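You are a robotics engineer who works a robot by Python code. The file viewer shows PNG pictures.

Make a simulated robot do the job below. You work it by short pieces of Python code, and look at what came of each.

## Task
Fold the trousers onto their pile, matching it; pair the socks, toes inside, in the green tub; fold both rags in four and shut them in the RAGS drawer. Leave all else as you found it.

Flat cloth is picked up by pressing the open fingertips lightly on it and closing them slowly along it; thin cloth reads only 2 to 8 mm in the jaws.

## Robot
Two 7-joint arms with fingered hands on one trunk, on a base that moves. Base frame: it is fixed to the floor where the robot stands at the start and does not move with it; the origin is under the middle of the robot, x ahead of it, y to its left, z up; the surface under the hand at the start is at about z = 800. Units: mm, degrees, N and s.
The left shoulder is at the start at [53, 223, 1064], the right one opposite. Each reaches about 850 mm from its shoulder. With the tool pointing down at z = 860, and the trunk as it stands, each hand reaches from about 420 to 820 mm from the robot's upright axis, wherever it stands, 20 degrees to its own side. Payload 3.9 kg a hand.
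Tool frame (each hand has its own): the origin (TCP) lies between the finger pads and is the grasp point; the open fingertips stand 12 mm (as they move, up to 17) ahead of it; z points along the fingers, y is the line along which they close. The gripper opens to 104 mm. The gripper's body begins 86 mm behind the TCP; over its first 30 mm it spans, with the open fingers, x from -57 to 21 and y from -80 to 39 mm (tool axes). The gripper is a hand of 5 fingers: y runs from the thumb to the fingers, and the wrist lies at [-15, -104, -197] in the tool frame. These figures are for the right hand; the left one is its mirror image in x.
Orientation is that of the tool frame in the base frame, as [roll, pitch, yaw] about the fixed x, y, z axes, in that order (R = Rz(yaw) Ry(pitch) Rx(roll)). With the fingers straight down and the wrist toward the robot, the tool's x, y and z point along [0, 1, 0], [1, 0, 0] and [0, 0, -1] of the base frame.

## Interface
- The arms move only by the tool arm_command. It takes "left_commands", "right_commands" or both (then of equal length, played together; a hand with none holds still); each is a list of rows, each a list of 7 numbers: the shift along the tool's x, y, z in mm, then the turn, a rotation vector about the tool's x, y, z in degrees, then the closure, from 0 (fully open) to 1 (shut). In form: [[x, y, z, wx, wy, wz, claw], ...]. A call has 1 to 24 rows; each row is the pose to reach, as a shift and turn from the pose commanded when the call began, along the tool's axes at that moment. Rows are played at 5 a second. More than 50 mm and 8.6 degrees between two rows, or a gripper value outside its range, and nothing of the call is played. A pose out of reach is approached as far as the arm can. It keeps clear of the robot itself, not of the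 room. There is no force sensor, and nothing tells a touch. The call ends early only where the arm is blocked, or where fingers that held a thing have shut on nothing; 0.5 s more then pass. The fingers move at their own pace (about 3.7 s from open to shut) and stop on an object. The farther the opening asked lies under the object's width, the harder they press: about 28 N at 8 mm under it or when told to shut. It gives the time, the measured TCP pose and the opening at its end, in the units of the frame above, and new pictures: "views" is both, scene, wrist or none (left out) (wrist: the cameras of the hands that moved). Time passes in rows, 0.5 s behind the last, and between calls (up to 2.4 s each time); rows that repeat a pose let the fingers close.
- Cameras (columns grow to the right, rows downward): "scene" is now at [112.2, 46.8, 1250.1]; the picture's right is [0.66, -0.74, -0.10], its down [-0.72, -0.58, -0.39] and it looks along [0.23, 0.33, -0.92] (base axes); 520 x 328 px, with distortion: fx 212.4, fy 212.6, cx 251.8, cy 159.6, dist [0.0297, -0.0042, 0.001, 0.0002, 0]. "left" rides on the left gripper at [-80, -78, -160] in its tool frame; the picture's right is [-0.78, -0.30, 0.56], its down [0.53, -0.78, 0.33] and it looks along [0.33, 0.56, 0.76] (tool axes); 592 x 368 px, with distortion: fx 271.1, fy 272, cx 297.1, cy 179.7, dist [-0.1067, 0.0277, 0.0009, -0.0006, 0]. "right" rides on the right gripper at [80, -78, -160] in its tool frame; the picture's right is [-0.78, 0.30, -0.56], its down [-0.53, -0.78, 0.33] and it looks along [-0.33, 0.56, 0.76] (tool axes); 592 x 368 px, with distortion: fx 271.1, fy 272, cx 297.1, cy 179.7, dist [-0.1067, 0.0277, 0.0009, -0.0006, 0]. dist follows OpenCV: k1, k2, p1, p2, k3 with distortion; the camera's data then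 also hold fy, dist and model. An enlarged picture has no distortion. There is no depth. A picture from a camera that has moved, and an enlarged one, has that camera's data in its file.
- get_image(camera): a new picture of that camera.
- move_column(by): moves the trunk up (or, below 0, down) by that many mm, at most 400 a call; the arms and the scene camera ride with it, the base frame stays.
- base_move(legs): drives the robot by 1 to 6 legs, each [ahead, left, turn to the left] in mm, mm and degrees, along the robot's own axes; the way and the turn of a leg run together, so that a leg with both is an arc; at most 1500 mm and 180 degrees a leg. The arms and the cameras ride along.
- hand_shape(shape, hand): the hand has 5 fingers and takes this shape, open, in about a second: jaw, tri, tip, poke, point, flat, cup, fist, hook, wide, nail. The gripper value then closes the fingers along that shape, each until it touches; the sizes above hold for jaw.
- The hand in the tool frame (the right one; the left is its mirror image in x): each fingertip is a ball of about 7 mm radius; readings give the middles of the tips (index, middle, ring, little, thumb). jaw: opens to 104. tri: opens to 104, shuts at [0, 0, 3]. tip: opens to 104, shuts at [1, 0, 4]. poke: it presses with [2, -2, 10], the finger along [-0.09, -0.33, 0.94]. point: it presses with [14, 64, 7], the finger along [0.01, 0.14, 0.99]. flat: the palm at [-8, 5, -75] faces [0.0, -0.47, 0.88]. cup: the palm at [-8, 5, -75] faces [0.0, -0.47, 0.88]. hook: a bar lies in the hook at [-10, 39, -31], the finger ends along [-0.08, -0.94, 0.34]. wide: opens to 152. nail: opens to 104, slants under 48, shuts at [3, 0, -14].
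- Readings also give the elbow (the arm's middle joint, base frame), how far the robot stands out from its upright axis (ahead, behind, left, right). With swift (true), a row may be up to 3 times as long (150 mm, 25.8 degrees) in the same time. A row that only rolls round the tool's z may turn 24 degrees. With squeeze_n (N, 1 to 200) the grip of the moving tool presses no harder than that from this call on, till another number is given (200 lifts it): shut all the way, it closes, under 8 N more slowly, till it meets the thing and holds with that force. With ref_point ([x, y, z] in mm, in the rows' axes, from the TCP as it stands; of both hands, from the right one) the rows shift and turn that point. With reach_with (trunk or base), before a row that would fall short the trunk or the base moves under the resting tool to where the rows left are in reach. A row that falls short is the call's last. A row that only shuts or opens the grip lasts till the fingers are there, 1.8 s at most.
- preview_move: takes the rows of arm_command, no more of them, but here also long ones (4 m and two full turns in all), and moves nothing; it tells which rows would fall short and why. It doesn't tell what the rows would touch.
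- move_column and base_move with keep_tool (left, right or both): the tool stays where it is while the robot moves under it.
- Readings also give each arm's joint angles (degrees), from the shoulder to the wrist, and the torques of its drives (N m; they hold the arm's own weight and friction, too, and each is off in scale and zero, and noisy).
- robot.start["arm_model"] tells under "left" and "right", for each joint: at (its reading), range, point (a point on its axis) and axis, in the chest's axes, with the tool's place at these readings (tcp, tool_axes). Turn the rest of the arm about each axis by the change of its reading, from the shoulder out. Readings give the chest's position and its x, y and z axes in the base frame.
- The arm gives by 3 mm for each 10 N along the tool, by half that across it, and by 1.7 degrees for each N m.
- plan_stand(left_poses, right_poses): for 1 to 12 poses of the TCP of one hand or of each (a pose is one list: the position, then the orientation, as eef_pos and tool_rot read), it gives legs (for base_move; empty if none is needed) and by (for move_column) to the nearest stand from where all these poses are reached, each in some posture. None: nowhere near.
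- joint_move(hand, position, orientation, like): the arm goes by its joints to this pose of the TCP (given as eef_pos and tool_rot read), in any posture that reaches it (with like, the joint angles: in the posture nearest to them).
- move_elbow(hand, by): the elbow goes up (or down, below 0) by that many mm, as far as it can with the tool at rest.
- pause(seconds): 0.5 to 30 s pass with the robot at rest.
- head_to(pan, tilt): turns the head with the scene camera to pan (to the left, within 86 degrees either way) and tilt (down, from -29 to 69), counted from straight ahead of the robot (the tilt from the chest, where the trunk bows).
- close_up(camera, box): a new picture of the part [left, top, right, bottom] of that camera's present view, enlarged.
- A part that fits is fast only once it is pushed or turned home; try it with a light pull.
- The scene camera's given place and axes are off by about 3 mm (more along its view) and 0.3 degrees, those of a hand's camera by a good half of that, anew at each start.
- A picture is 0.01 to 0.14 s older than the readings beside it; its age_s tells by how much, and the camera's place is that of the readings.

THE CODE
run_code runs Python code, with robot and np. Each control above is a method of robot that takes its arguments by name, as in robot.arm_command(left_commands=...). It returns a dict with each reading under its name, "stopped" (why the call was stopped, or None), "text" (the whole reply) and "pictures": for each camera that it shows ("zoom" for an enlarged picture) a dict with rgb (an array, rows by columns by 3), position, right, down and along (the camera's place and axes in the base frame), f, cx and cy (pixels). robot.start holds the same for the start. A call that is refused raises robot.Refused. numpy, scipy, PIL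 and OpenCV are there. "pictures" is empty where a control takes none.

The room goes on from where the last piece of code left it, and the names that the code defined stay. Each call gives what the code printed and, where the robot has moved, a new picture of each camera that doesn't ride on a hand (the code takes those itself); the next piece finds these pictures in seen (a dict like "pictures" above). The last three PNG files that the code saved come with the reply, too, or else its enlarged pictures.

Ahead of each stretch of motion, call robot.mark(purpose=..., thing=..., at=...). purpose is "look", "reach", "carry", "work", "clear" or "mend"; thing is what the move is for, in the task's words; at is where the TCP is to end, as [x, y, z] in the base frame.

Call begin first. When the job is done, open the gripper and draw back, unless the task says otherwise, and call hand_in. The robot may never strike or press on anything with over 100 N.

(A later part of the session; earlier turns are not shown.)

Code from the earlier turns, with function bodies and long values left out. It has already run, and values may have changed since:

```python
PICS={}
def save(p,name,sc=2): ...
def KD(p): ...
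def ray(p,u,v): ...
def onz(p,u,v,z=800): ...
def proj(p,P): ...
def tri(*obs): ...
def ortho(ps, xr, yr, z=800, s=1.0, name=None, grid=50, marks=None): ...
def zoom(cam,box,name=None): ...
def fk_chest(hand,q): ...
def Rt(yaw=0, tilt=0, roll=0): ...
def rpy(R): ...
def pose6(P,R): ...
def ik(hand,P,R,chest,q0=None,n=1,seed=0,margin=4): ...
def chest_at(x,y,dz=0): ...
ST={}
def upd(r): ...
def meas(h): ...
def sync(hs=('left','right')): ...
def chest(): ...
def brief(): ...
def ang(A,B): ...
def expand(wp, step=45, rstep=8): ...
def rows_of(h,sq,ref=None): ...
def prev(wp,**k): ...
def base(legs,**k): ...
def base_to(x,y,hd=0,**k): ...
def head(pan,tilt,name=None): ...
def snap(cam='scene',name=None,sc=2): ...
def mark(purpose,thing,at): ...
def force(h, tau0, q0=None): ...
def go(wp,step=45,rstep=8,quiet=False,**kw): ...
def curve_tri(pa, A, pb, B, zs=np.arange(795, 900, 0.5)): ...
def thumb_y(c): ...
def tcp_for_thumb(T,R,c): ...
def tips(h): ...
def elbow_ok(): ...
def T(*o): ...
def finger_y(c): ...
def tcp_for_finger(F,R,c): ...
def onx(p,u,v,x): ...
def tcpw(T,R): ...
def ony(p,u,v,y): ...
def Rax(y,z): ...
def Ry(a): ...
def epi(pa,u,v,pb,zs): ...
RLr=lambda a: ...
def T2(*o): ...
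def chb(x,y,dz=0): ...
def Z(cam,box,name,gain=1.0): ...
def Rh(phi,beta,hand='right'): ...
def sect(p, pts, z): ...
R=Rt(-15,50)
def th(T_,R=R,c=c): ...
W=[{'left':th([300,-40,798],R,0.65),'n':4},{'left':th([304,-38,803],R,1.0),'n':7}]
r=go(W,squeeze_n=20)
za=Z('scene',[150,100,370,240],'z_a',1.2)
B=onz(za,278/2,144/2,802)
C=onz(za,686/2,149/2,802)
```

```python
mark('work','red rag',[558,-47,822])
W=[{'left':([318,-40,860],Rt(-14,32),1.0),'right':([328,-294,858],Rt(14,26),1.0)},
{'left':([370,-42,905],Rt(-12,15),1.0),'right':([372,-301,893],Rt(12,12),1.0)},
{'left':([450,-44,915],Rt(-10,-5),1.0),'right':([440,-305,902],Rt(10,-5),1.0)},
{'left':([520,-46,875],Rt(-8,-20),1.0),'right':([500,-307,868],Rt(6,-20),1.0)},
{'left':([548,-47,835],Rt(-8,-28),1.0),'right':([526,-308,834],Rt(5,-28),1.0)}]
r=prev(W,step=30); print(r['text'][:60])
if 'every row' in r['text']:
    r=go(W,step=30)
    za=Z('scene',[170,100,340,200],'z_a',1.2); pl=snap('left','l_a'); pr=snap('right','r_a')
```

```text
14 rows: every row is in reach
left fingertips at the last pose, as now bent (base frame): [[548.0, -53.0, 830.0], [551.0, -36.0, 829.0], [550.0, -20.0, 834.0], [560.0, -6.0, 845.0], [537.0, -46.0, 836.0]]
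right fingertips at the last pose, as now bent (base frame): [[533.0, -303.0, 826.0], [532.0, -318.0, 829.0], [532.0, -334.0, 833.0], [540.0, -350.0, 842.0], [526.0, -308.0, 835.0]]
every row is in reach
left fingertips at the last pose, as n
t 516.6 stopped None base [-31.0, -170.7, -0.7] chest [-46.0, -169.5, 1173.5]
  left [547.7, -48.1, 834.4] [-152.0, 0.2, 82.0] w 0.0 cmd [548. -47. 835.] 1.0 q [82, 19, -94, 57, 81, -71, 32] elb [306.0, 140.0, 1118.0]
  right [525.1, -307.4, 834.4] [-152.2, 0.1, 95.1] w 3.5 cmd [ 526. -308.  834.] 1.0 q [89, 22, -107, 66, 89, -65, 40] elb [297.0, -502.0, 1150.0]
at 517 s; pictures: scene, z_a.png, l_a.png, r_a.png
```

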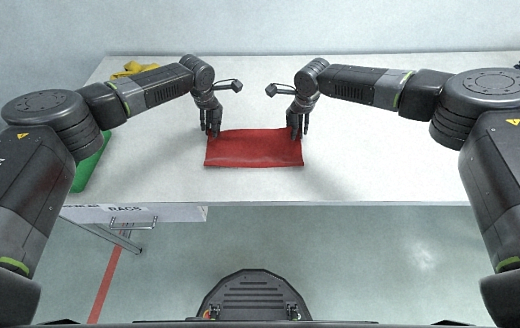

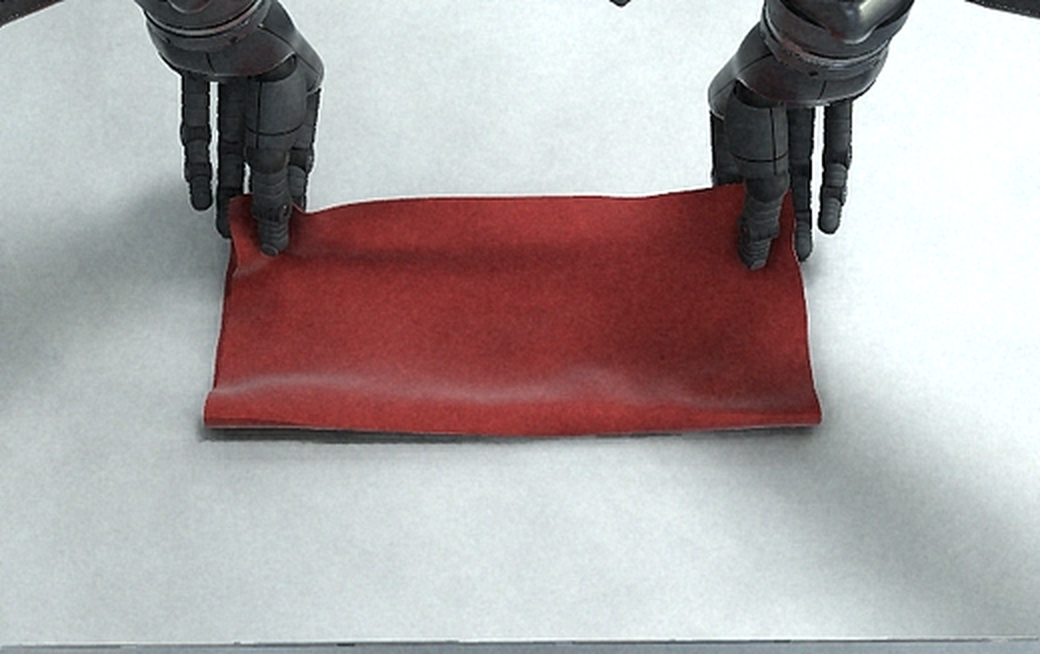

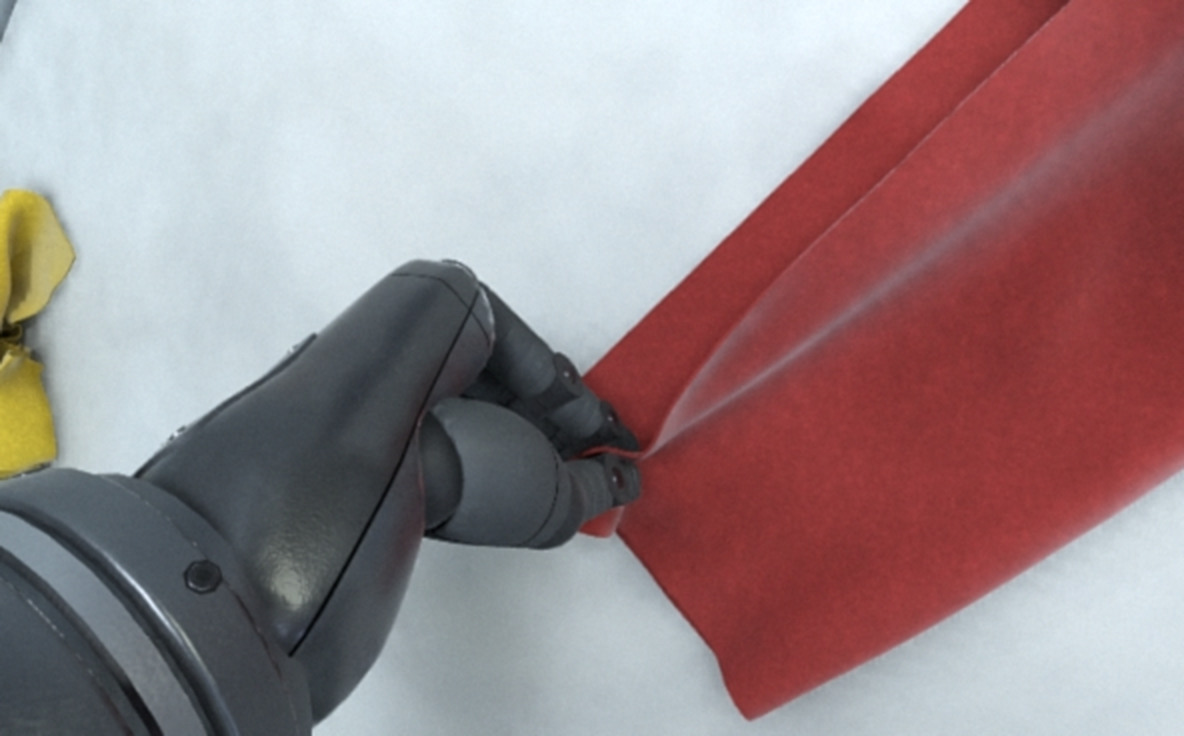

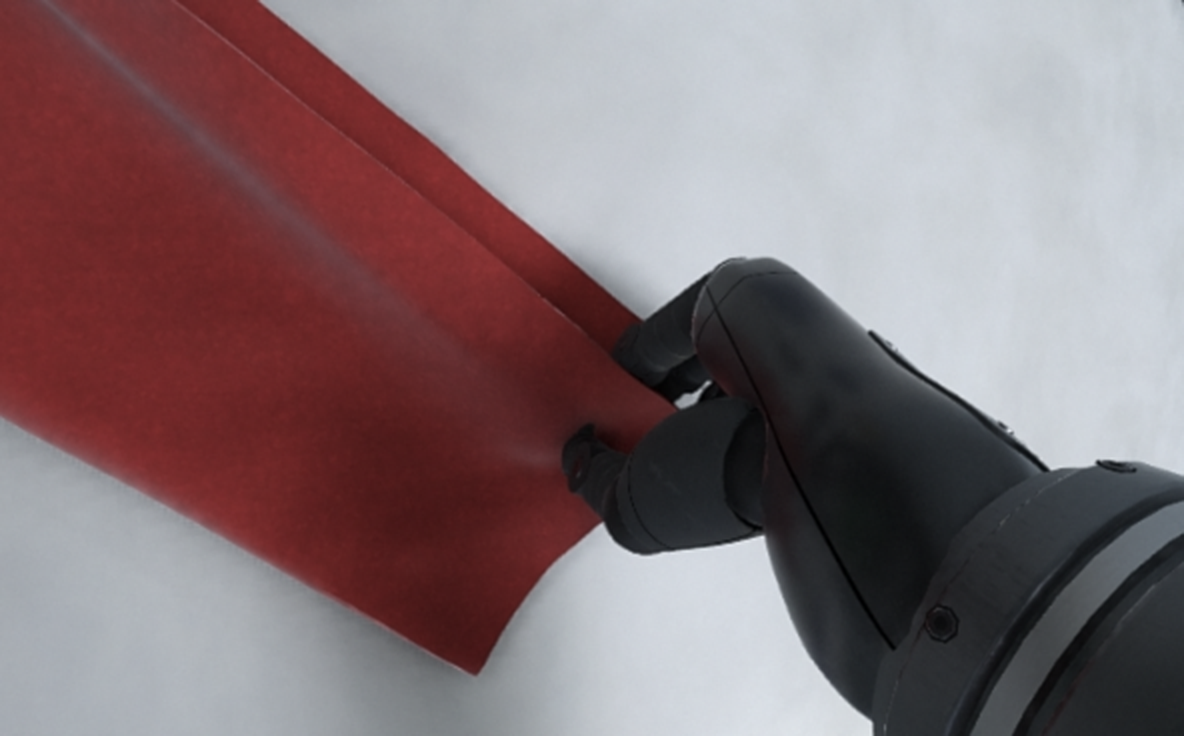

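```python
pr=PICS['r_a']; pl=PICS['l_a']
print('far L',[onz(pl,u/2,v/2,802) for u,v in [(600,362),(800,167),(965,5)]])
print('far R',[onz(pr,u/2,v/2,802) for u,v in [(635,315),(440,150),(265,5)]])
print('fold L',[onz(pl,u/2,v/2,808) for u,v in [(750,719),(1000,580)]],'fold R',[onz(pr,u/2,v/2,808) for u,v in [(478,674),(200,525)]])
print('fold scene',[onz(za,u/2,v/2,810) for u,v in [(205,426),(520,436),(822,423)]])
print('top edge mid', T2((za,520,197),(pl,0,0)) if False else '')
for z in (820,830,840,850): print(z,onz(pl,900/2,160/2,z),onz(pr,330/2,122/2,z), onz(za,520/2,197/2,z))
```

```text
far L [array([581.7, -59.3, 802. ]), array([ 584.6, -165.5,  802. ]), array([ 586.9, -240.6,  802. ])]
far R [array([ 588.6, -302.7,  802. ]), array([ 585.7, -202. ,  802. ]), array([ 583.4, -127. ,  802. ])]
fold L [array([433.3, -15.3, 808. ]), array([ 431.8, -122.7,  808. ])] fold R [array([ 433.1, -337.9,  808. ]), array([ 431.9, -220.3,  808. ])]
fold scene [array([437.2, -20.8, 810. ]), array([ 429.4, -184.3,  810. ]), array([ 436. , -341.5,  810. ])]
top edge mid 
820 [ 560.9 -185.4  820. ] [ 563.3 -173.1  820. ] [ 589. -187.  820.]
830 [ 560.  -182.3  830. ] [ 561.3 -176.   830. ] [ 579.5 -186.8  830. ]
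840 [ 559.2 -179.3  840. ] [ 559.3 -178.8  840. ] [ 569.9 -186.5  840. ]
850 [ 558.3 -176.3  850. ] [ 557.3 -181.6  850. ] [ 560.3 -186.2  850. ]
at 517 s; pictures: none, as the robot has not moved
```

```python
RL,RR=Rt(-8,-28),Rt(5,-28)
W=[{'left':([550,-46,821],RL,1.0),'right':([532,-310,821],RR,1.0),'n':2}]
r=go(W,quiet=True)
mark('clear','red rag',[590,-35,885])
W=[{'left':([553,-46,828],RL,0.7),'right':([535,-310,828],RR,0.7),'n':6},
{'left':([578,-44,848],Rt(-8,-24),0.65),'right':([570,-312,850],Rt(5,-26),0.65),'n':3},
{'left':([592,-35,890],Rt(-8,-12),0.65),'right':([590,-320,895],Rt(5,-15),0.65),'n':3}]
r=prev(W); print(r['text'][:60])
r=go(W)
za=Z('scene',[170,100,340,200],'z_a',1.2); pl=snap('left','l_a'); pr=snap('right','r_a')
```

```text
12 rows: every row is in reach
left fingertips at the last pose, as now bent (base frame): [[594.0, -41.0, 885.0], [593.0, -24.0, 887.0], [594.0, -8.0, 889.0], [601.0, 6.0, 901.0], [584.0, -35.0, 887.0]]
right fingertips at the last pose, as now bent (base frame): [[599.0, -315.0, 889.0], [598.0, -330.0, 891.0], [596.0, -346.0, 895.0], [602.0, -362.0, 906.0], [591.0, -320.0, 896.0]]
every row is in reach
left fingertips at the last pose, as n
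t 521.3 stopped None base [-31.0, -170.7, -0.7] chest [-45.5, -169.5, 1173.7]
  left [591.8, -35.2, 889.2] [-168.0, 0.2, 81.9] w 36.4 cmd [592. -35. 890.] 0.65 q [87, 26, -94, 68, 72, -62, 39] elb [296.0, 177.0, 1144.0]
  right [590.1, -319.5, 895.3] [-164.9, -0.2, 95.0] w 36.0 cmd [ 590. -320.  895.] 0.65 q [94, 23, -106, 64, 84, -60, 39] elb [296.0, -509.0, 1177.0]
at 521 s; pictures: scene, z_a.png, l_a.png, r_a.png
```

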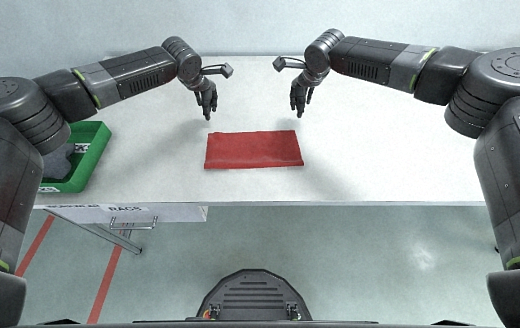

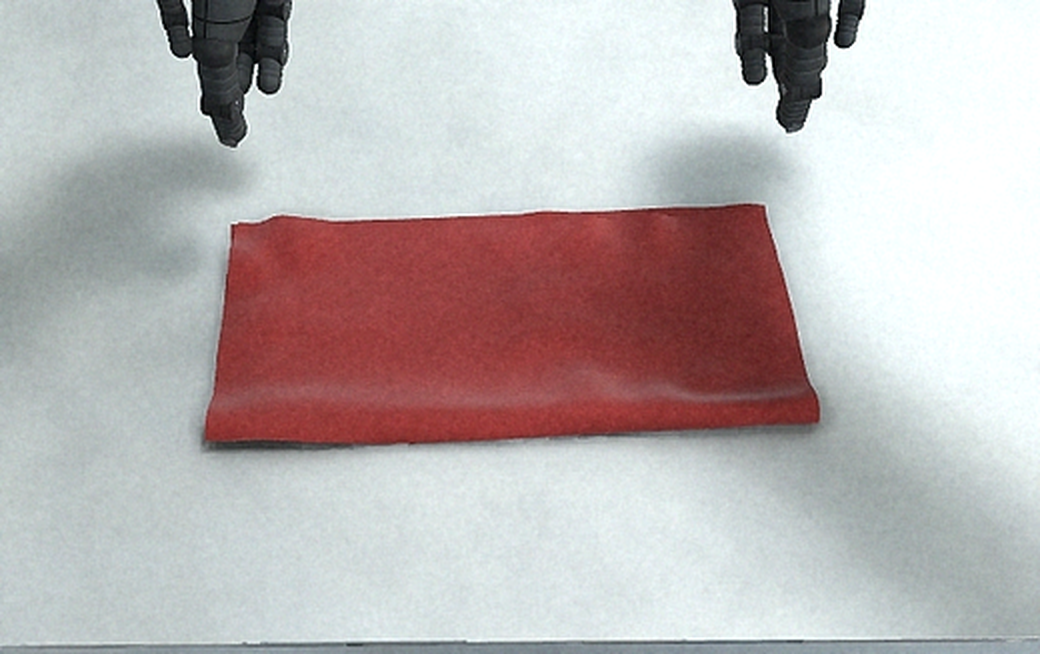

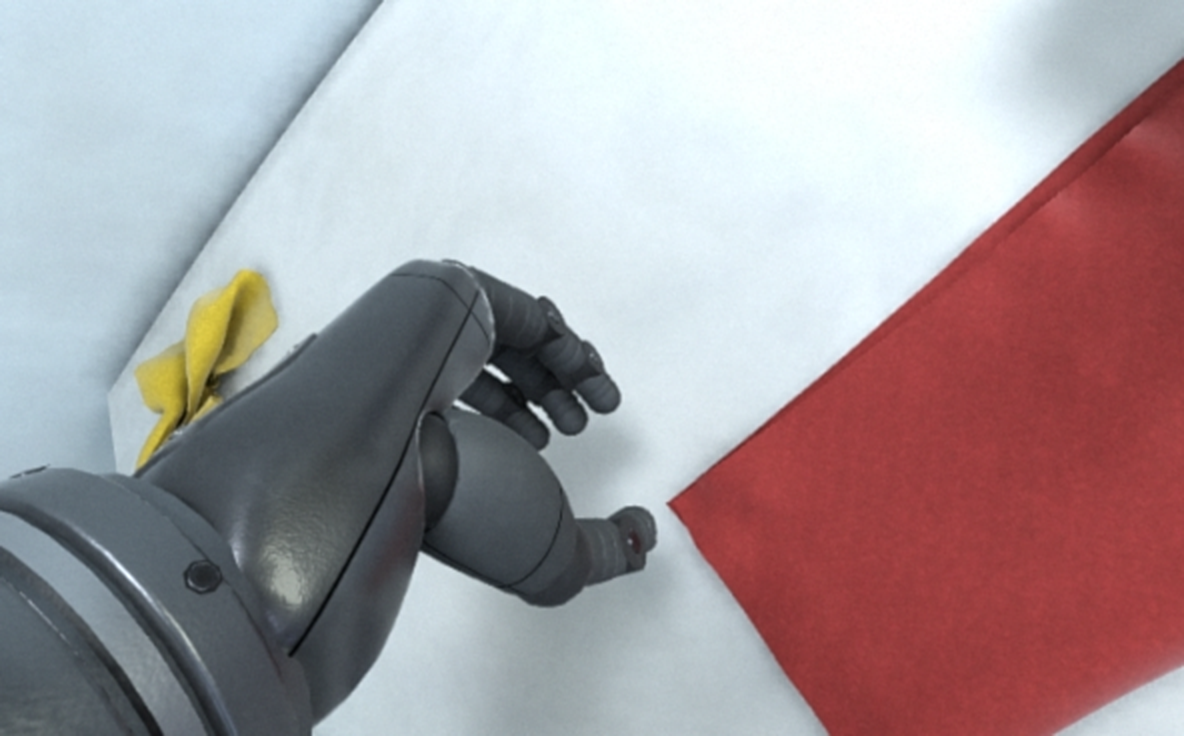

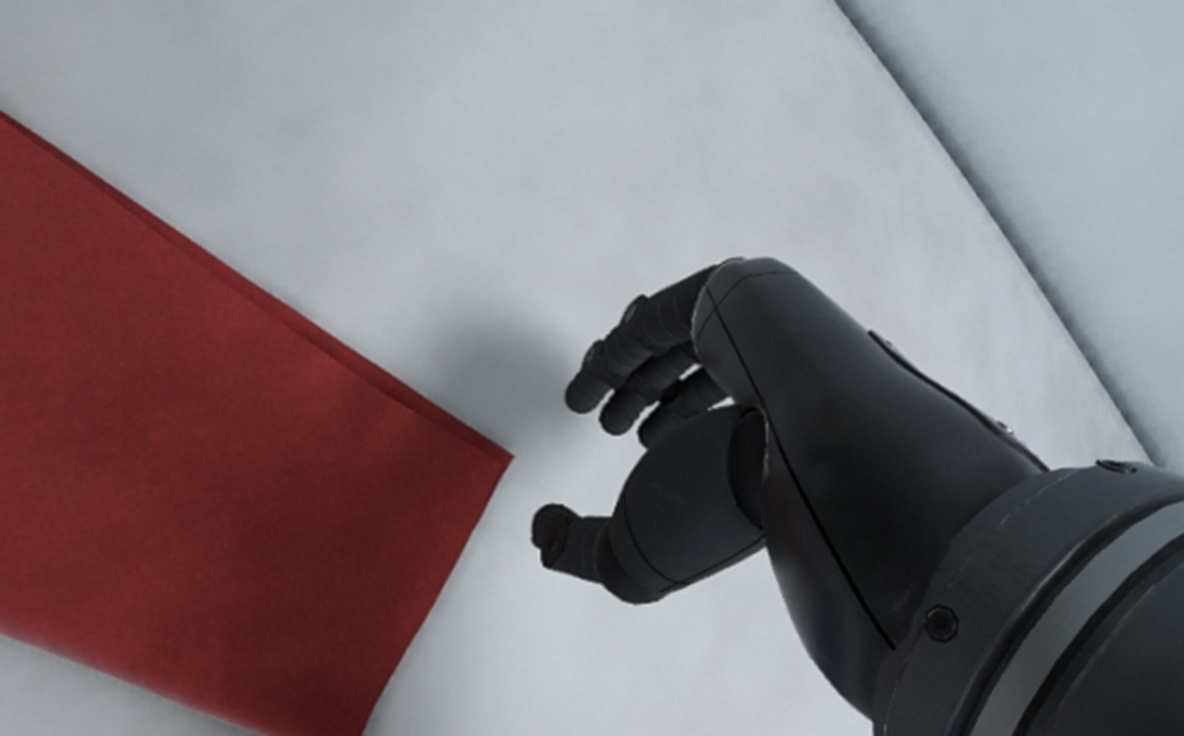

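```python
o=ortho([PICS['y0']],(800,1120),(150,480),z=802,s=2.8,name='o_y',grid=50)
print(ST['stands out'])
c,Rc=chest(); a=np.radians(15); Rz=np.array([[np.cos(a),-np.sin(a),0],[np.sin(a),np.cos(a),0],[0,0,1]])
ch=(np.array([235-15,150-3,c[2]]),Rz@Rc)
for yaw in (0,10,20):
    print(yaw,ik('right',[945,215,811],Rt(yaw,2),ch,q0=np.array(ST['right_joint angles'])))
```

```text
[690.0, 370.0, 420.0, 410.0]
0 (0.00028525411632201276, array([  83.3,    5.8, -112.6,   39.8,   63. ,  -47. ,   69.9]))
10 (0.00019297871573564527, array([  83.1,    9. , -110.8,   42.4,   65. ,  -41.3,   58.9]))
20 (0.0001270578114631072, array([  82.5,   11.3, -108.8,   42.7,   71.1,  -36.1,   43.5]))
at 521 s; pictures: o_y.png
```

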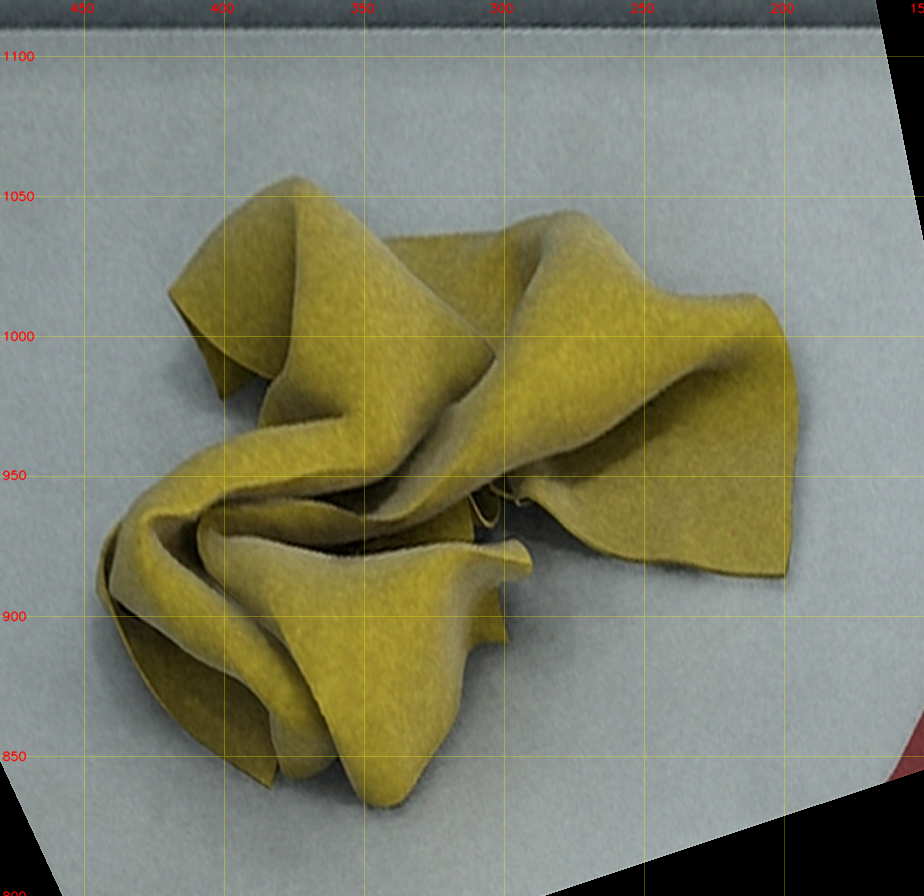

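```python
ps=snap('scene','s_a')
for z in (150,250):
    print(z,[onz(ps,u,v,z)[:2]-[-31,-171] for u,v in [(252,269),(222,279),(204,298),(197,319),(305,298),(312,319)]])
print('leg foot',onz(ps,139,253,0))
for hd,bx,by in [(15,235,150),(20,240,100),(20,250,80)]:
    a=np.radians(hd); Rz=np.array([[np.cos(a),-np.sin(a),0],[np.sin(a),np.cos(a),0],[0,0,1]])
    ch=(np.array([bx-15,by-3,c[2]]),Rz@Rc)
    print(hd,bx,by,ik('right',[938,220,811],Rt(5,2),ch,q0=np.array(ST['right_joint angles'])))
```

```text
150 [array([272.9,  -2.4]), array([230.2, 148.6]), array([152.9, 228.8]), array([ 74.6, 250.5]), array([ 148.5, -254.8]), array([  69.9, -273.8])]
250 [array([257.9,  -2.1]), array([218.6, 136.5]), array([147.7, 210.1]), array([ 75.8, 230.1]), array([ 143.7, -234. ]), array([  71.4, -251.4])]
leg foot [360.3 502.4   0. ]
15 235 150 (0.00023793101674221234, array([  83.5,    7.9, -111.6,   43.8,   61.8,  -45.2,   67.2]))
20 240 100 (0.0002557025508443383, array([  83.7,    8.2, -112.2,   43.9,   60.9,  -47.8,   72.1]))
20 250 80 (0.00033566764668427346, array([  83.3,    5.5, -111.8,   42.6,   60.3,  -49.1,   73.1]))
at 521 s; pictures: s_a.png
```

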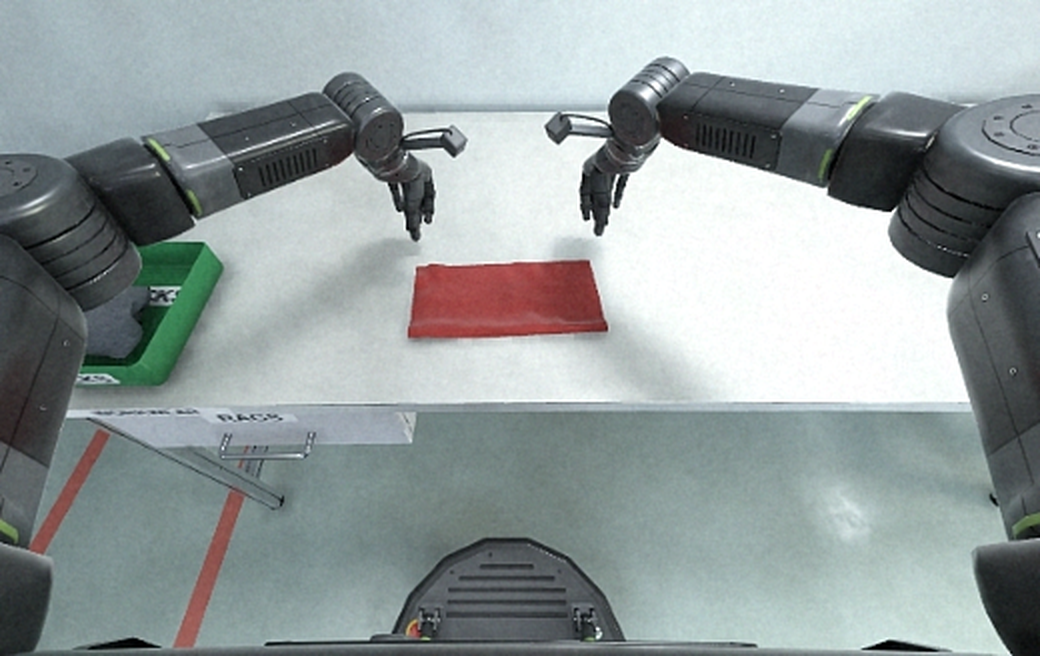

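```python
mark('reach','yellow rag',[935,218,812])
r=base_to(230,170,13)
pr=snap('right','r_a'); o=ortho([pr],(840,1060),(130,350),z=802,s=4,name='o_y',grid=20)
```

```text
t 524.6 stopped None base [187.5, 199.2, 12.8] chest [171.1, 196.2, 1173.8]
  left [758.4, 476.4, 889.6] [-168.0, 0.0, 95.5] w 36.4 cmd [758.4 476.4 889.6] 0.65 q [87, 26, -94, 68, 72, -63, 40] elb [422.0, 614.0, 1145.0]
  right [823.7, 199.3, 895.5] [-165.0, -0.2, 108.6] w 36.0 cmd [823.7 199.3 895.5] 0.65 q [94, 24, -106, 64, 84, -60, 39] elb [583.0, -54.0, 1178.0]
at 525 s; pictures: scene, r_a.png, o_y.png
```

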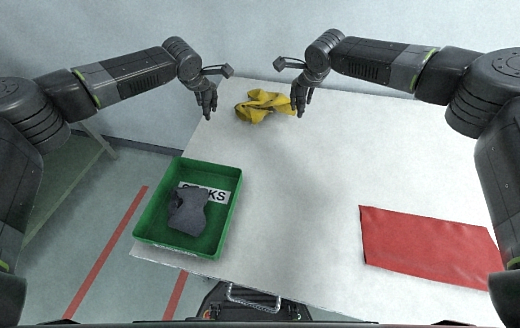

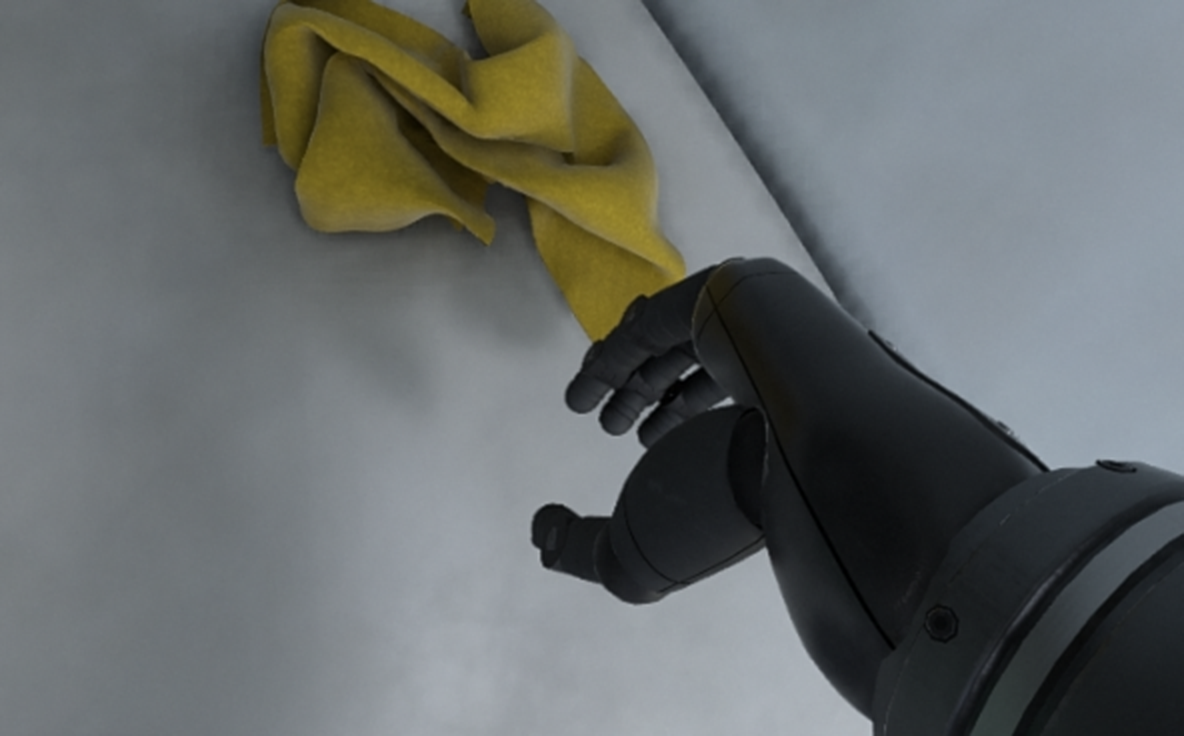

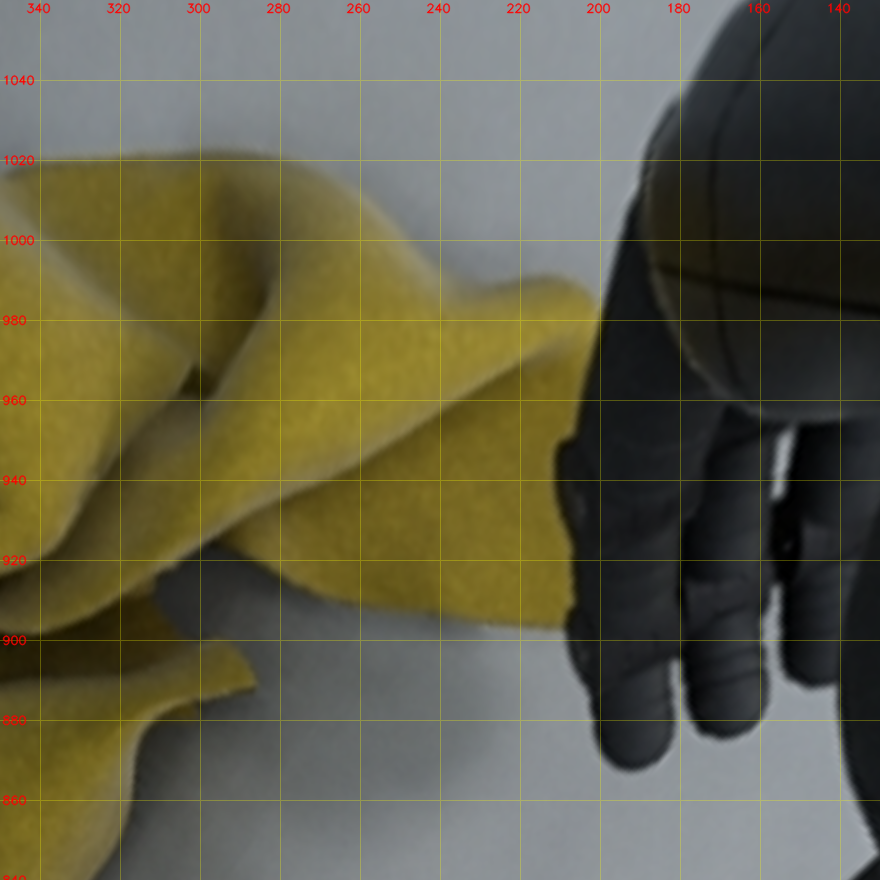

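```python
R=Rt(5,3); c=0.70
P=tcp_for_thumb(np.array([907,223,807.]),R,c); print(P)
P[2]=811
W=[{'right':(P+[-25,-3,45],Rt(8,0),c)},{'right':(P,R,c),'n':3}]
r=prev(W); print(r['text'][:400])
print(ik('right',P,R,chest(),q0=np.array(ST['right_joint angles'])))
```

```text
[930.3 225.  811.2]
6 rows: every row is in reach
right fingertips at the last pose, as now bent (base frame): [[955.0, 234.0, 809.0], [956.0, 217.0, 809.0], [958.0, 201.0, 813.0], [961.0, 185.0, 825.0], [905.0, 222.0, 807.0]]
every row is in reach
right fingertips at the last pose, as now bent (base frame): [[955.0, 234.0, 809.0], [956.0, 217.0, 809.0], [958.0, 201.0, 813.0], [961.0, 185.0, 825.0], [905.0, 222.0, 807.0]]
(0.00036577203197779747, array([  81. ,    4.5, -110.8,   27.3,   72.7,  -38.6,   49.7]))
at 525 s; pictures: scene
```

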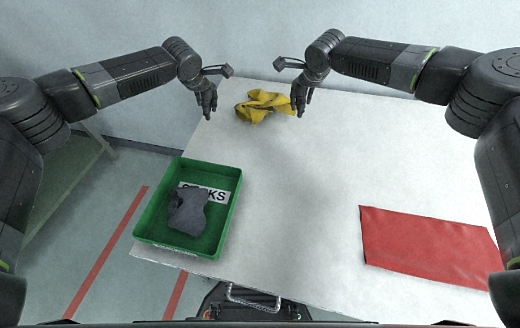

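```python
r=go(W); print(tips('right'))
zb=Z('right',[220,130,400,300],'z_b',1.8)
```

```text
t 526.2 stopped None base [187.5, 199.2, 12.8] chest [170.2, 197.0, 1173.8]
  left [758.0, 477.3, 890.0] [-168.1, 0.0, 95.5] w 36.4 cmd [758.4 476.4 889.6] 0.65 q [87, 26, -94, 68, 72, -63, 40] elb [422.0, 614.0, 1145.0]
  right [930.7, 225.4, 813.0] [177.2, 0.1, 94.9] w 31.1 cmd [930.3 225.  811. ] 0.7 q [80, 5, -106, 28, 69, -40, 49] elb [571.0, 48.0, 1099.0]
[[952.1 234.1 810.3]
 [954.9 216.3 810.2]
 [955.4 200.1 814.3]
 [958.7 184.9 826.5]
 [907.7 222.8 808.5]]
at 526 s; pictures: scene, z_b.png
```

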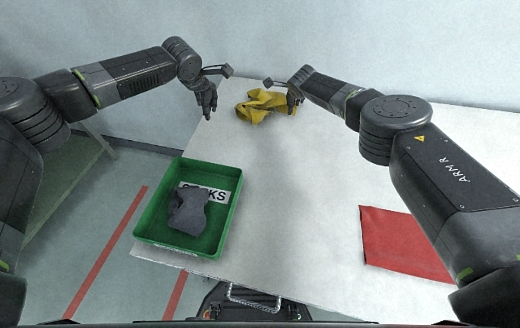

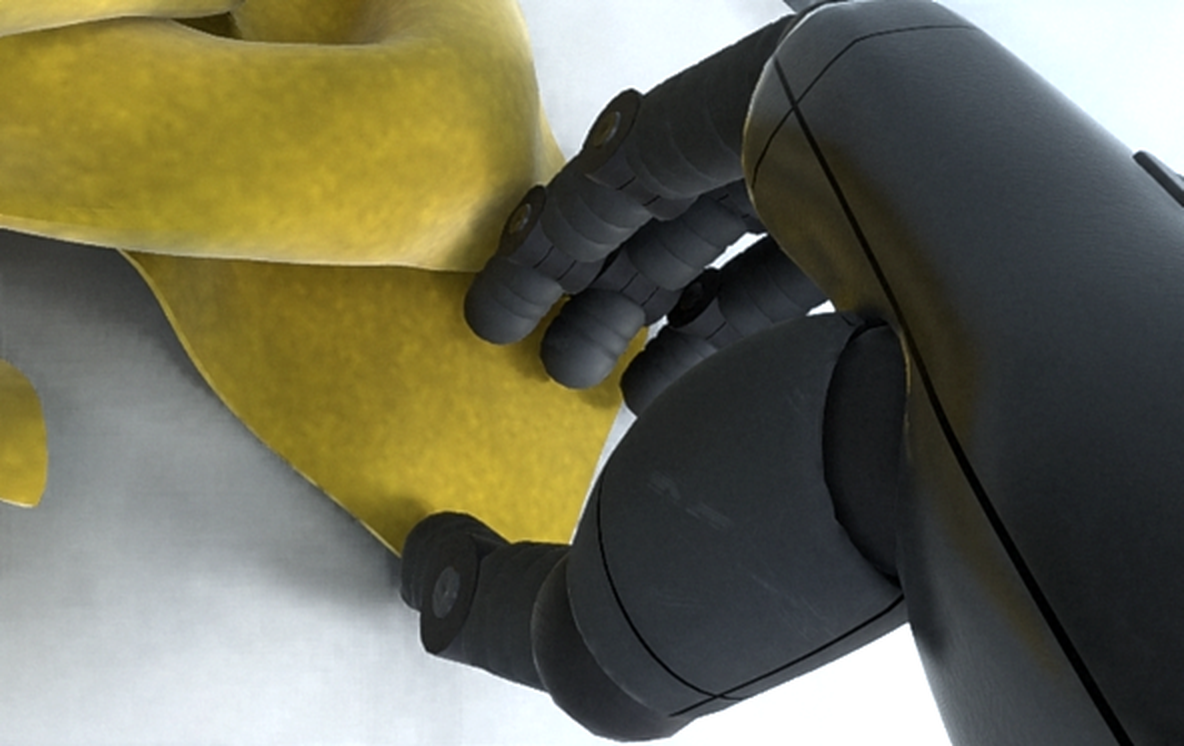

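```python
R1=Rt(5,0.5)
r=go([{'right':(P+[-1,0,-0.5],R1,0.72),'n':1},{'right':(P+[-3,0,-0.5],R1,1.0),'n':8}],squeeze_n=20); print(tips('right'))
zb=Z('right',[220,130,400,300],'z_b',1.8)
```

```text
t 529.2 stopped None base [187.5, 199.2, 12.8] chest [170.8, 196.9, 1173.8]
  left [758.4, 477.2, 889.6] [-168.0, 0.0, 95.5] w 36.4 cmd [758.4 476.4 889.6] 0.65 q [87, 26, -94, 68, 72, -63, 40] elb [422.0, 614.0, 1145.0]
  right [929.0, 225.3, 811.4] [179.3, -0.1, 94.8] w 5.9 cmd [927.3 225.  810.5] 1.0 q [80, 4, -103, 23, 72, -41, 43] elb [568.0, 58.0, 1096.0]
[[937.4 232.5 808.6]
 [936.2 214.2 810.3]
 [937.2 199.1 812.1]
 [940.3 183.3 823.3]
 [931.9 225.2 813.8]]
at 529 s; pictures: scene, z_b.png
```

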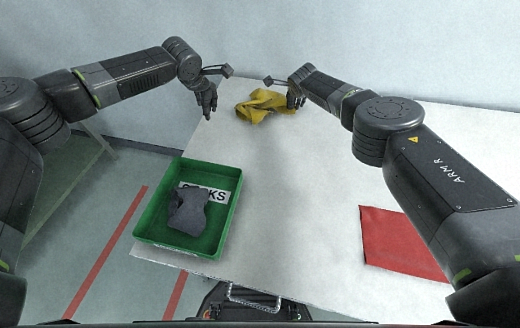

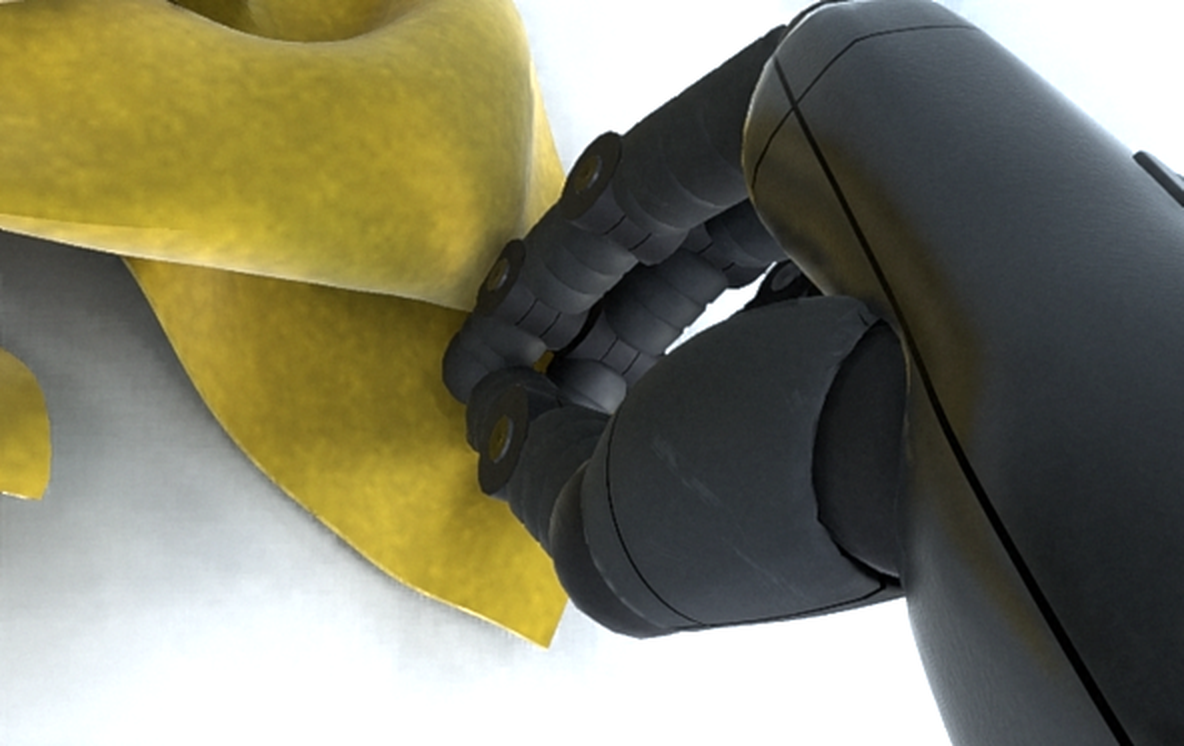

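```python
mark('work','yellow rag',[915,222,840])
r=go([{'right':(P+[-12,-2,28],Rt(5,2),1.0),'n':3}]); print(tips('right'))
zb=Z('right',[220,130,400,300],'z_b',1.8)
```

```text
NOTE ['stopped in row 3 (right hand): the held thing left the tool; the commanded pose is now the measured one']
!!! stopped; err 0.7 chunk 0 3
t 530.4 stopped stopped in row 3 (right hand): the held thing left the tool; the commanded pose is now the measured one base [187.5, 199.2, 12.8] chest [171.3, 196.8, 1174.0]
  left [758.6, 477.1, 889.5] [-168.0, 0.0, 95.5] w 36.4 cmd [758.4 476.4 889.6] 0.65 q [87, 26, -94, 68, 72, -63, 40] elb [422.0, 614.0, 1145.0]
  right [918.3, 223.4, 838.4] [178.2, 0.3, 95.0] w 0.0 cmd [918.3 223.  839. ] 1.0 q [85, 10, -110, 41, 68, -44, 56] elb [580.0, 19.0, 1127.0]
[[922.6 229.7 834.9]
 [922.5 212.8 834.2]
 [923.  196.5 838.4]
 [925.5 180.6 851.1]
 [914.1 223.4 834.6]]
at 531 s; pictures: scene, z_b.png
```

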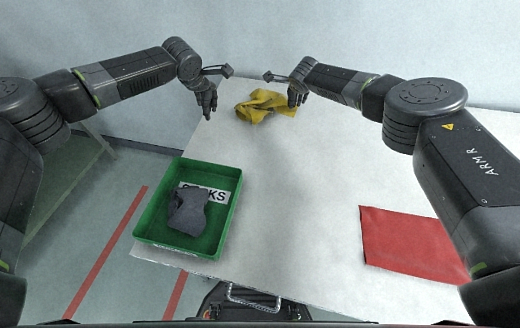

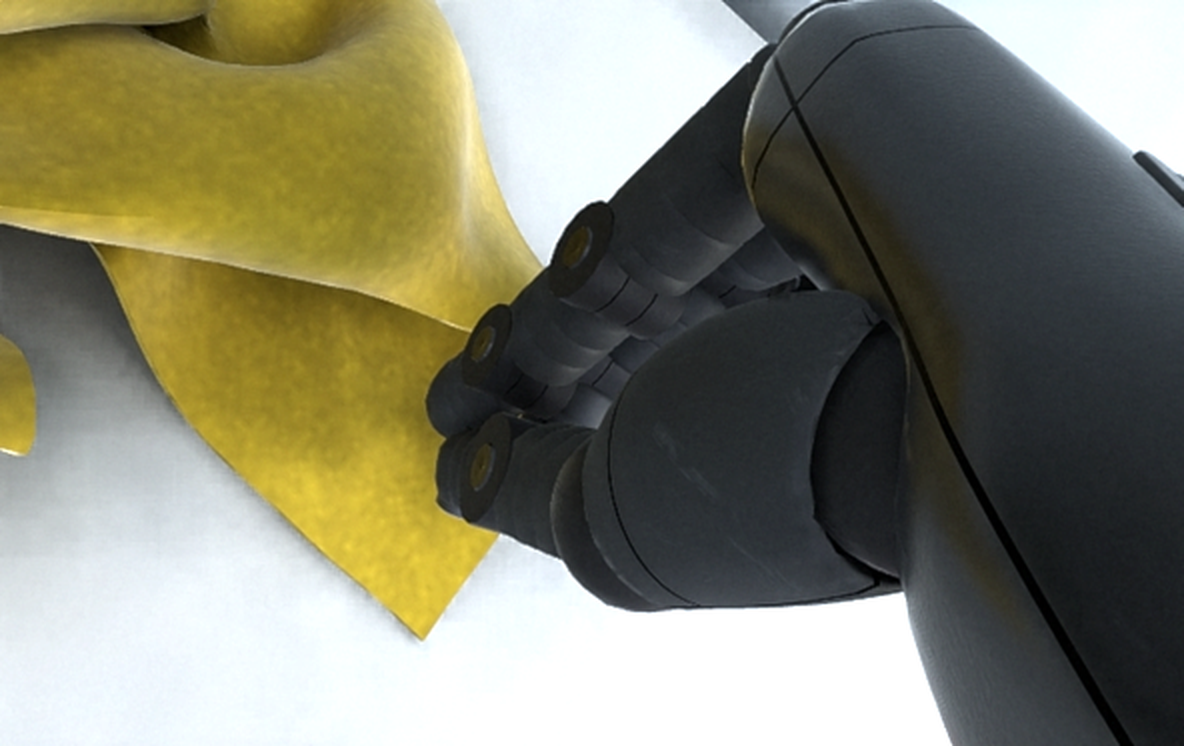

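```python
print(onz(zb,424/2,640/2,802),[onz(zb,u/2,v/2,802) for u,v in [(497,540),(300,530),(190,425),(470,330),(370,295)]])
o=ortho([zb],(840,1020),(150,330),z=802,s=4,name='o_y',grid=20)
```

```text
[894.5 204.9 802. ] [array([918.5, 199. , 802. ]), array([898.9, 235.4, 802. ]), array([903.7, 261.7, 802. ]), array([953.3, 223.2, 802. ]), array([945.7, 245.4, 802. ])]
at 531 s; pictures: o_y.png
```

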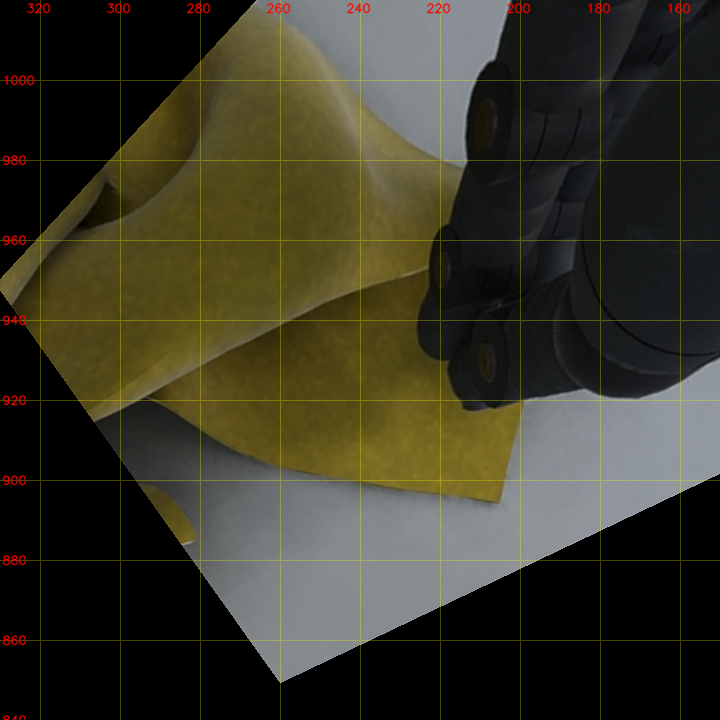

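```python
mark('mend','yellow rag',[928,219,811])
R=Rt(-6,4); c=0.68
P=tcp_for_thumb(np.array([903,223,807.]),R,c); P[2]=810.5; print(P)
W=[{'right':(P+[-3,0,22],R,c),'n':5},{'right':(P,R,c),'n':3}]
r=go(W); print(tips('right'))
zb=Z('right',[220,130,400,300],'z_b',1.8)
```

```text
[927.2 220.5 810.5]
t 534.0 stopped None base [187.5, 199.2, 12.8] chest [169.9, 197.0, 1174.1]
  left [757.8, 477.2, 890.0] [-168.1, 0.0, 95.5] w 36.4 cmd [758.4 476.4 889.6] 0.65 q [87, 26, -94, 68, 72, -63, 39] elb [422.0, 614.0, 1145.0]
  right [926.8, 221.2, 814.5] [176.1, 0.0, 83.8] w 30.8 cmd [927.2 220.5 810.5] 0.68 q [81, 4, -110, 30, 63, -46, 67] elb [571.0, 55.0, 1104.0]
[[952.  224.7 812.2]
 [949.5 207.8 812.4]
 [948.1 191.4 815.4]
 [947.3 176.  827.9]
 [903.2 223.6 809. ]]
at 534 s; pictures: scene, z_b.png
```

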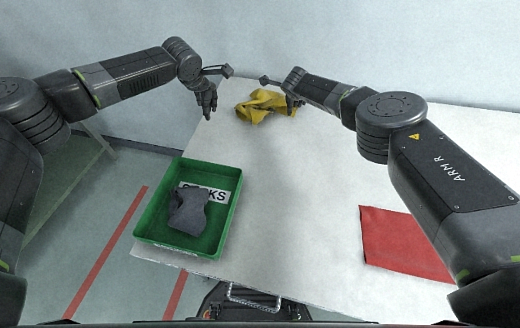

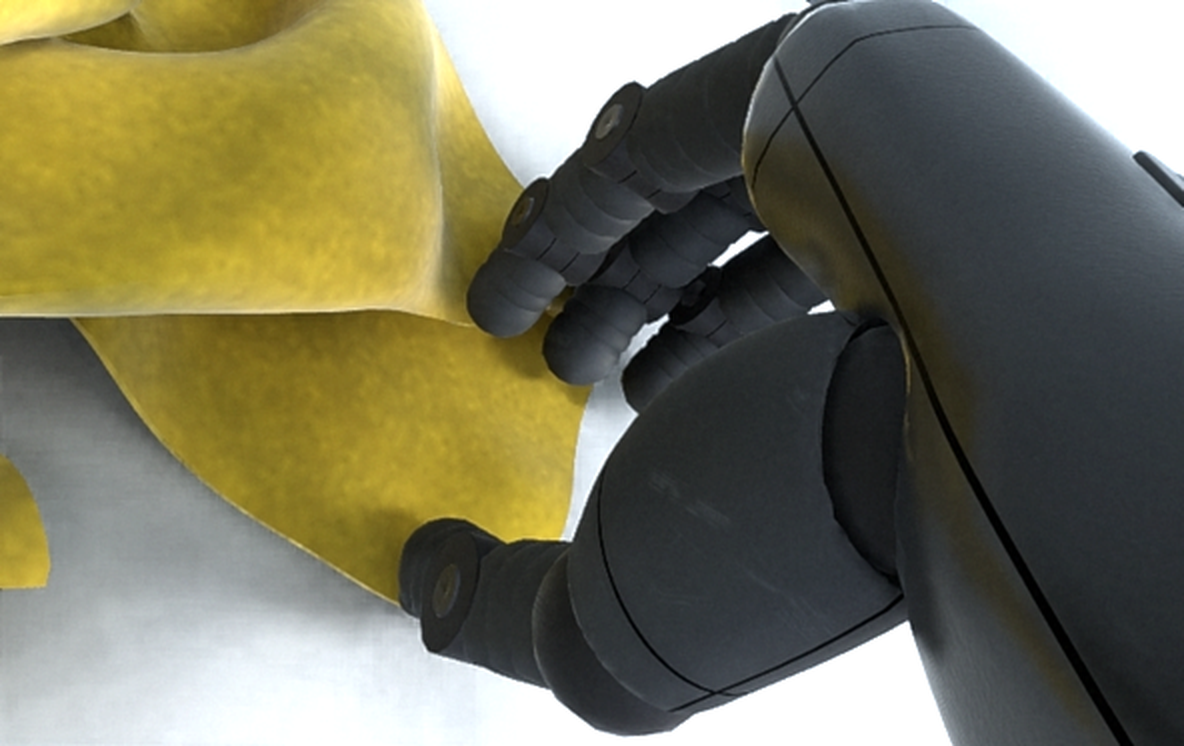

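```python
R1=Rt(-6,3)
r=go([{'right':(P+[0,0,0],R1,1.0),'n':9}],squeeze_n=20); print(tips('right'))
zb=Z('right',[220,130,400,300],'z_b',1.8)
```

```text
t 536.3 stopped None base [187.5, 199.2, 12.8] chest [170.6, 196.9, 1174.0]
  left [758.3, 477.1, 889.5] [-168.0, 0.0, 95.5] w 36.4 cmd [758.4 476.4 889.6] 0.65 q [87, 26, -94, 68, 72, -63, 39] elb [422.0, 614.0, 1145.0]
  right [927.8, 220.6, 812.4] [176.6, -0.2, 83.8] w 9.8 cmd [927.2 220.5 810.5] 1.0 q [81, 4, -110, 28, 64, -46, 65] elb [570.0, 58.0, 1102.0]
[[942.3 224.7 809. ]
 [939.2 208.8 809.7]
 [933.8 193.5 813.2]
 [933.8 176.8 825. ]
 [927.7 223.  813.6]]
at 537 s; pictures: scene, z_b.png
```

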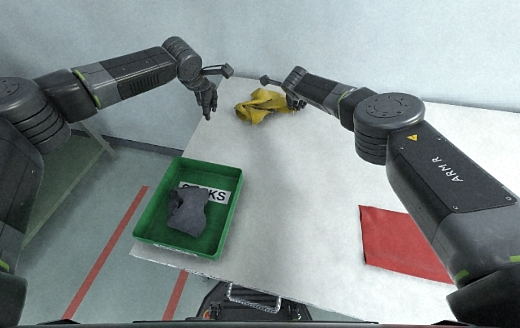

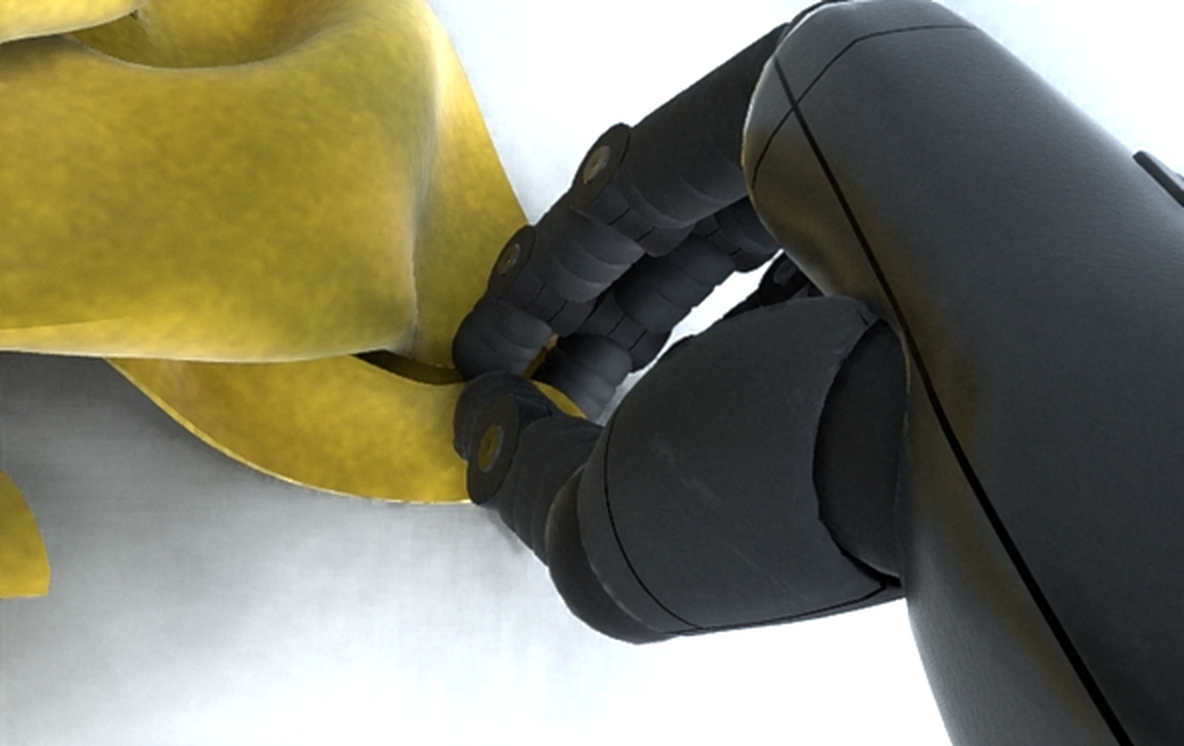

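```python
mark('work','yellow rag',[700,200,1270])
r=go([{'right':(P+[0,0,6],R1,1.0),'n':3},{'right':(P+[-10,0,55],Rt(-3,5),1.0),'n':4}]); print(tips('right'))
zb=Z('right',[200,130,400,320],'z_b',1.6)
```

```text
t 540.5 stopped None base [187.5, 199.2, 12.8] chest [171.3, 196.8, 1174.0]
  left [758.6, 476.8, 889.4] [-168.0, 0.0, 95.5] w 36.4 cmd [758.4 476.4 889.6] 0.65 q [87, 26, -94, 68, 72, -63, 40] elb [422.0, 614.0, 1145.0]
  right [916.7, 220.3, 866.3] [175.1, 0.0, 87.0] w 7.3 cmd [917.2 220.5 865.5] 1.0 q [89, 12, -112, 48, 61, -50, 72] elb [583.0, 12.0, 1149.0]
[[930.  226.7 862.9]
 [925.6 208.6 863.5]
 [921.7 193.6 866.3]
 [922.6 176.8 879.4]
 [916.8 223.3 867.3]]
at 541 s; pictures: scene, z_b.png
```

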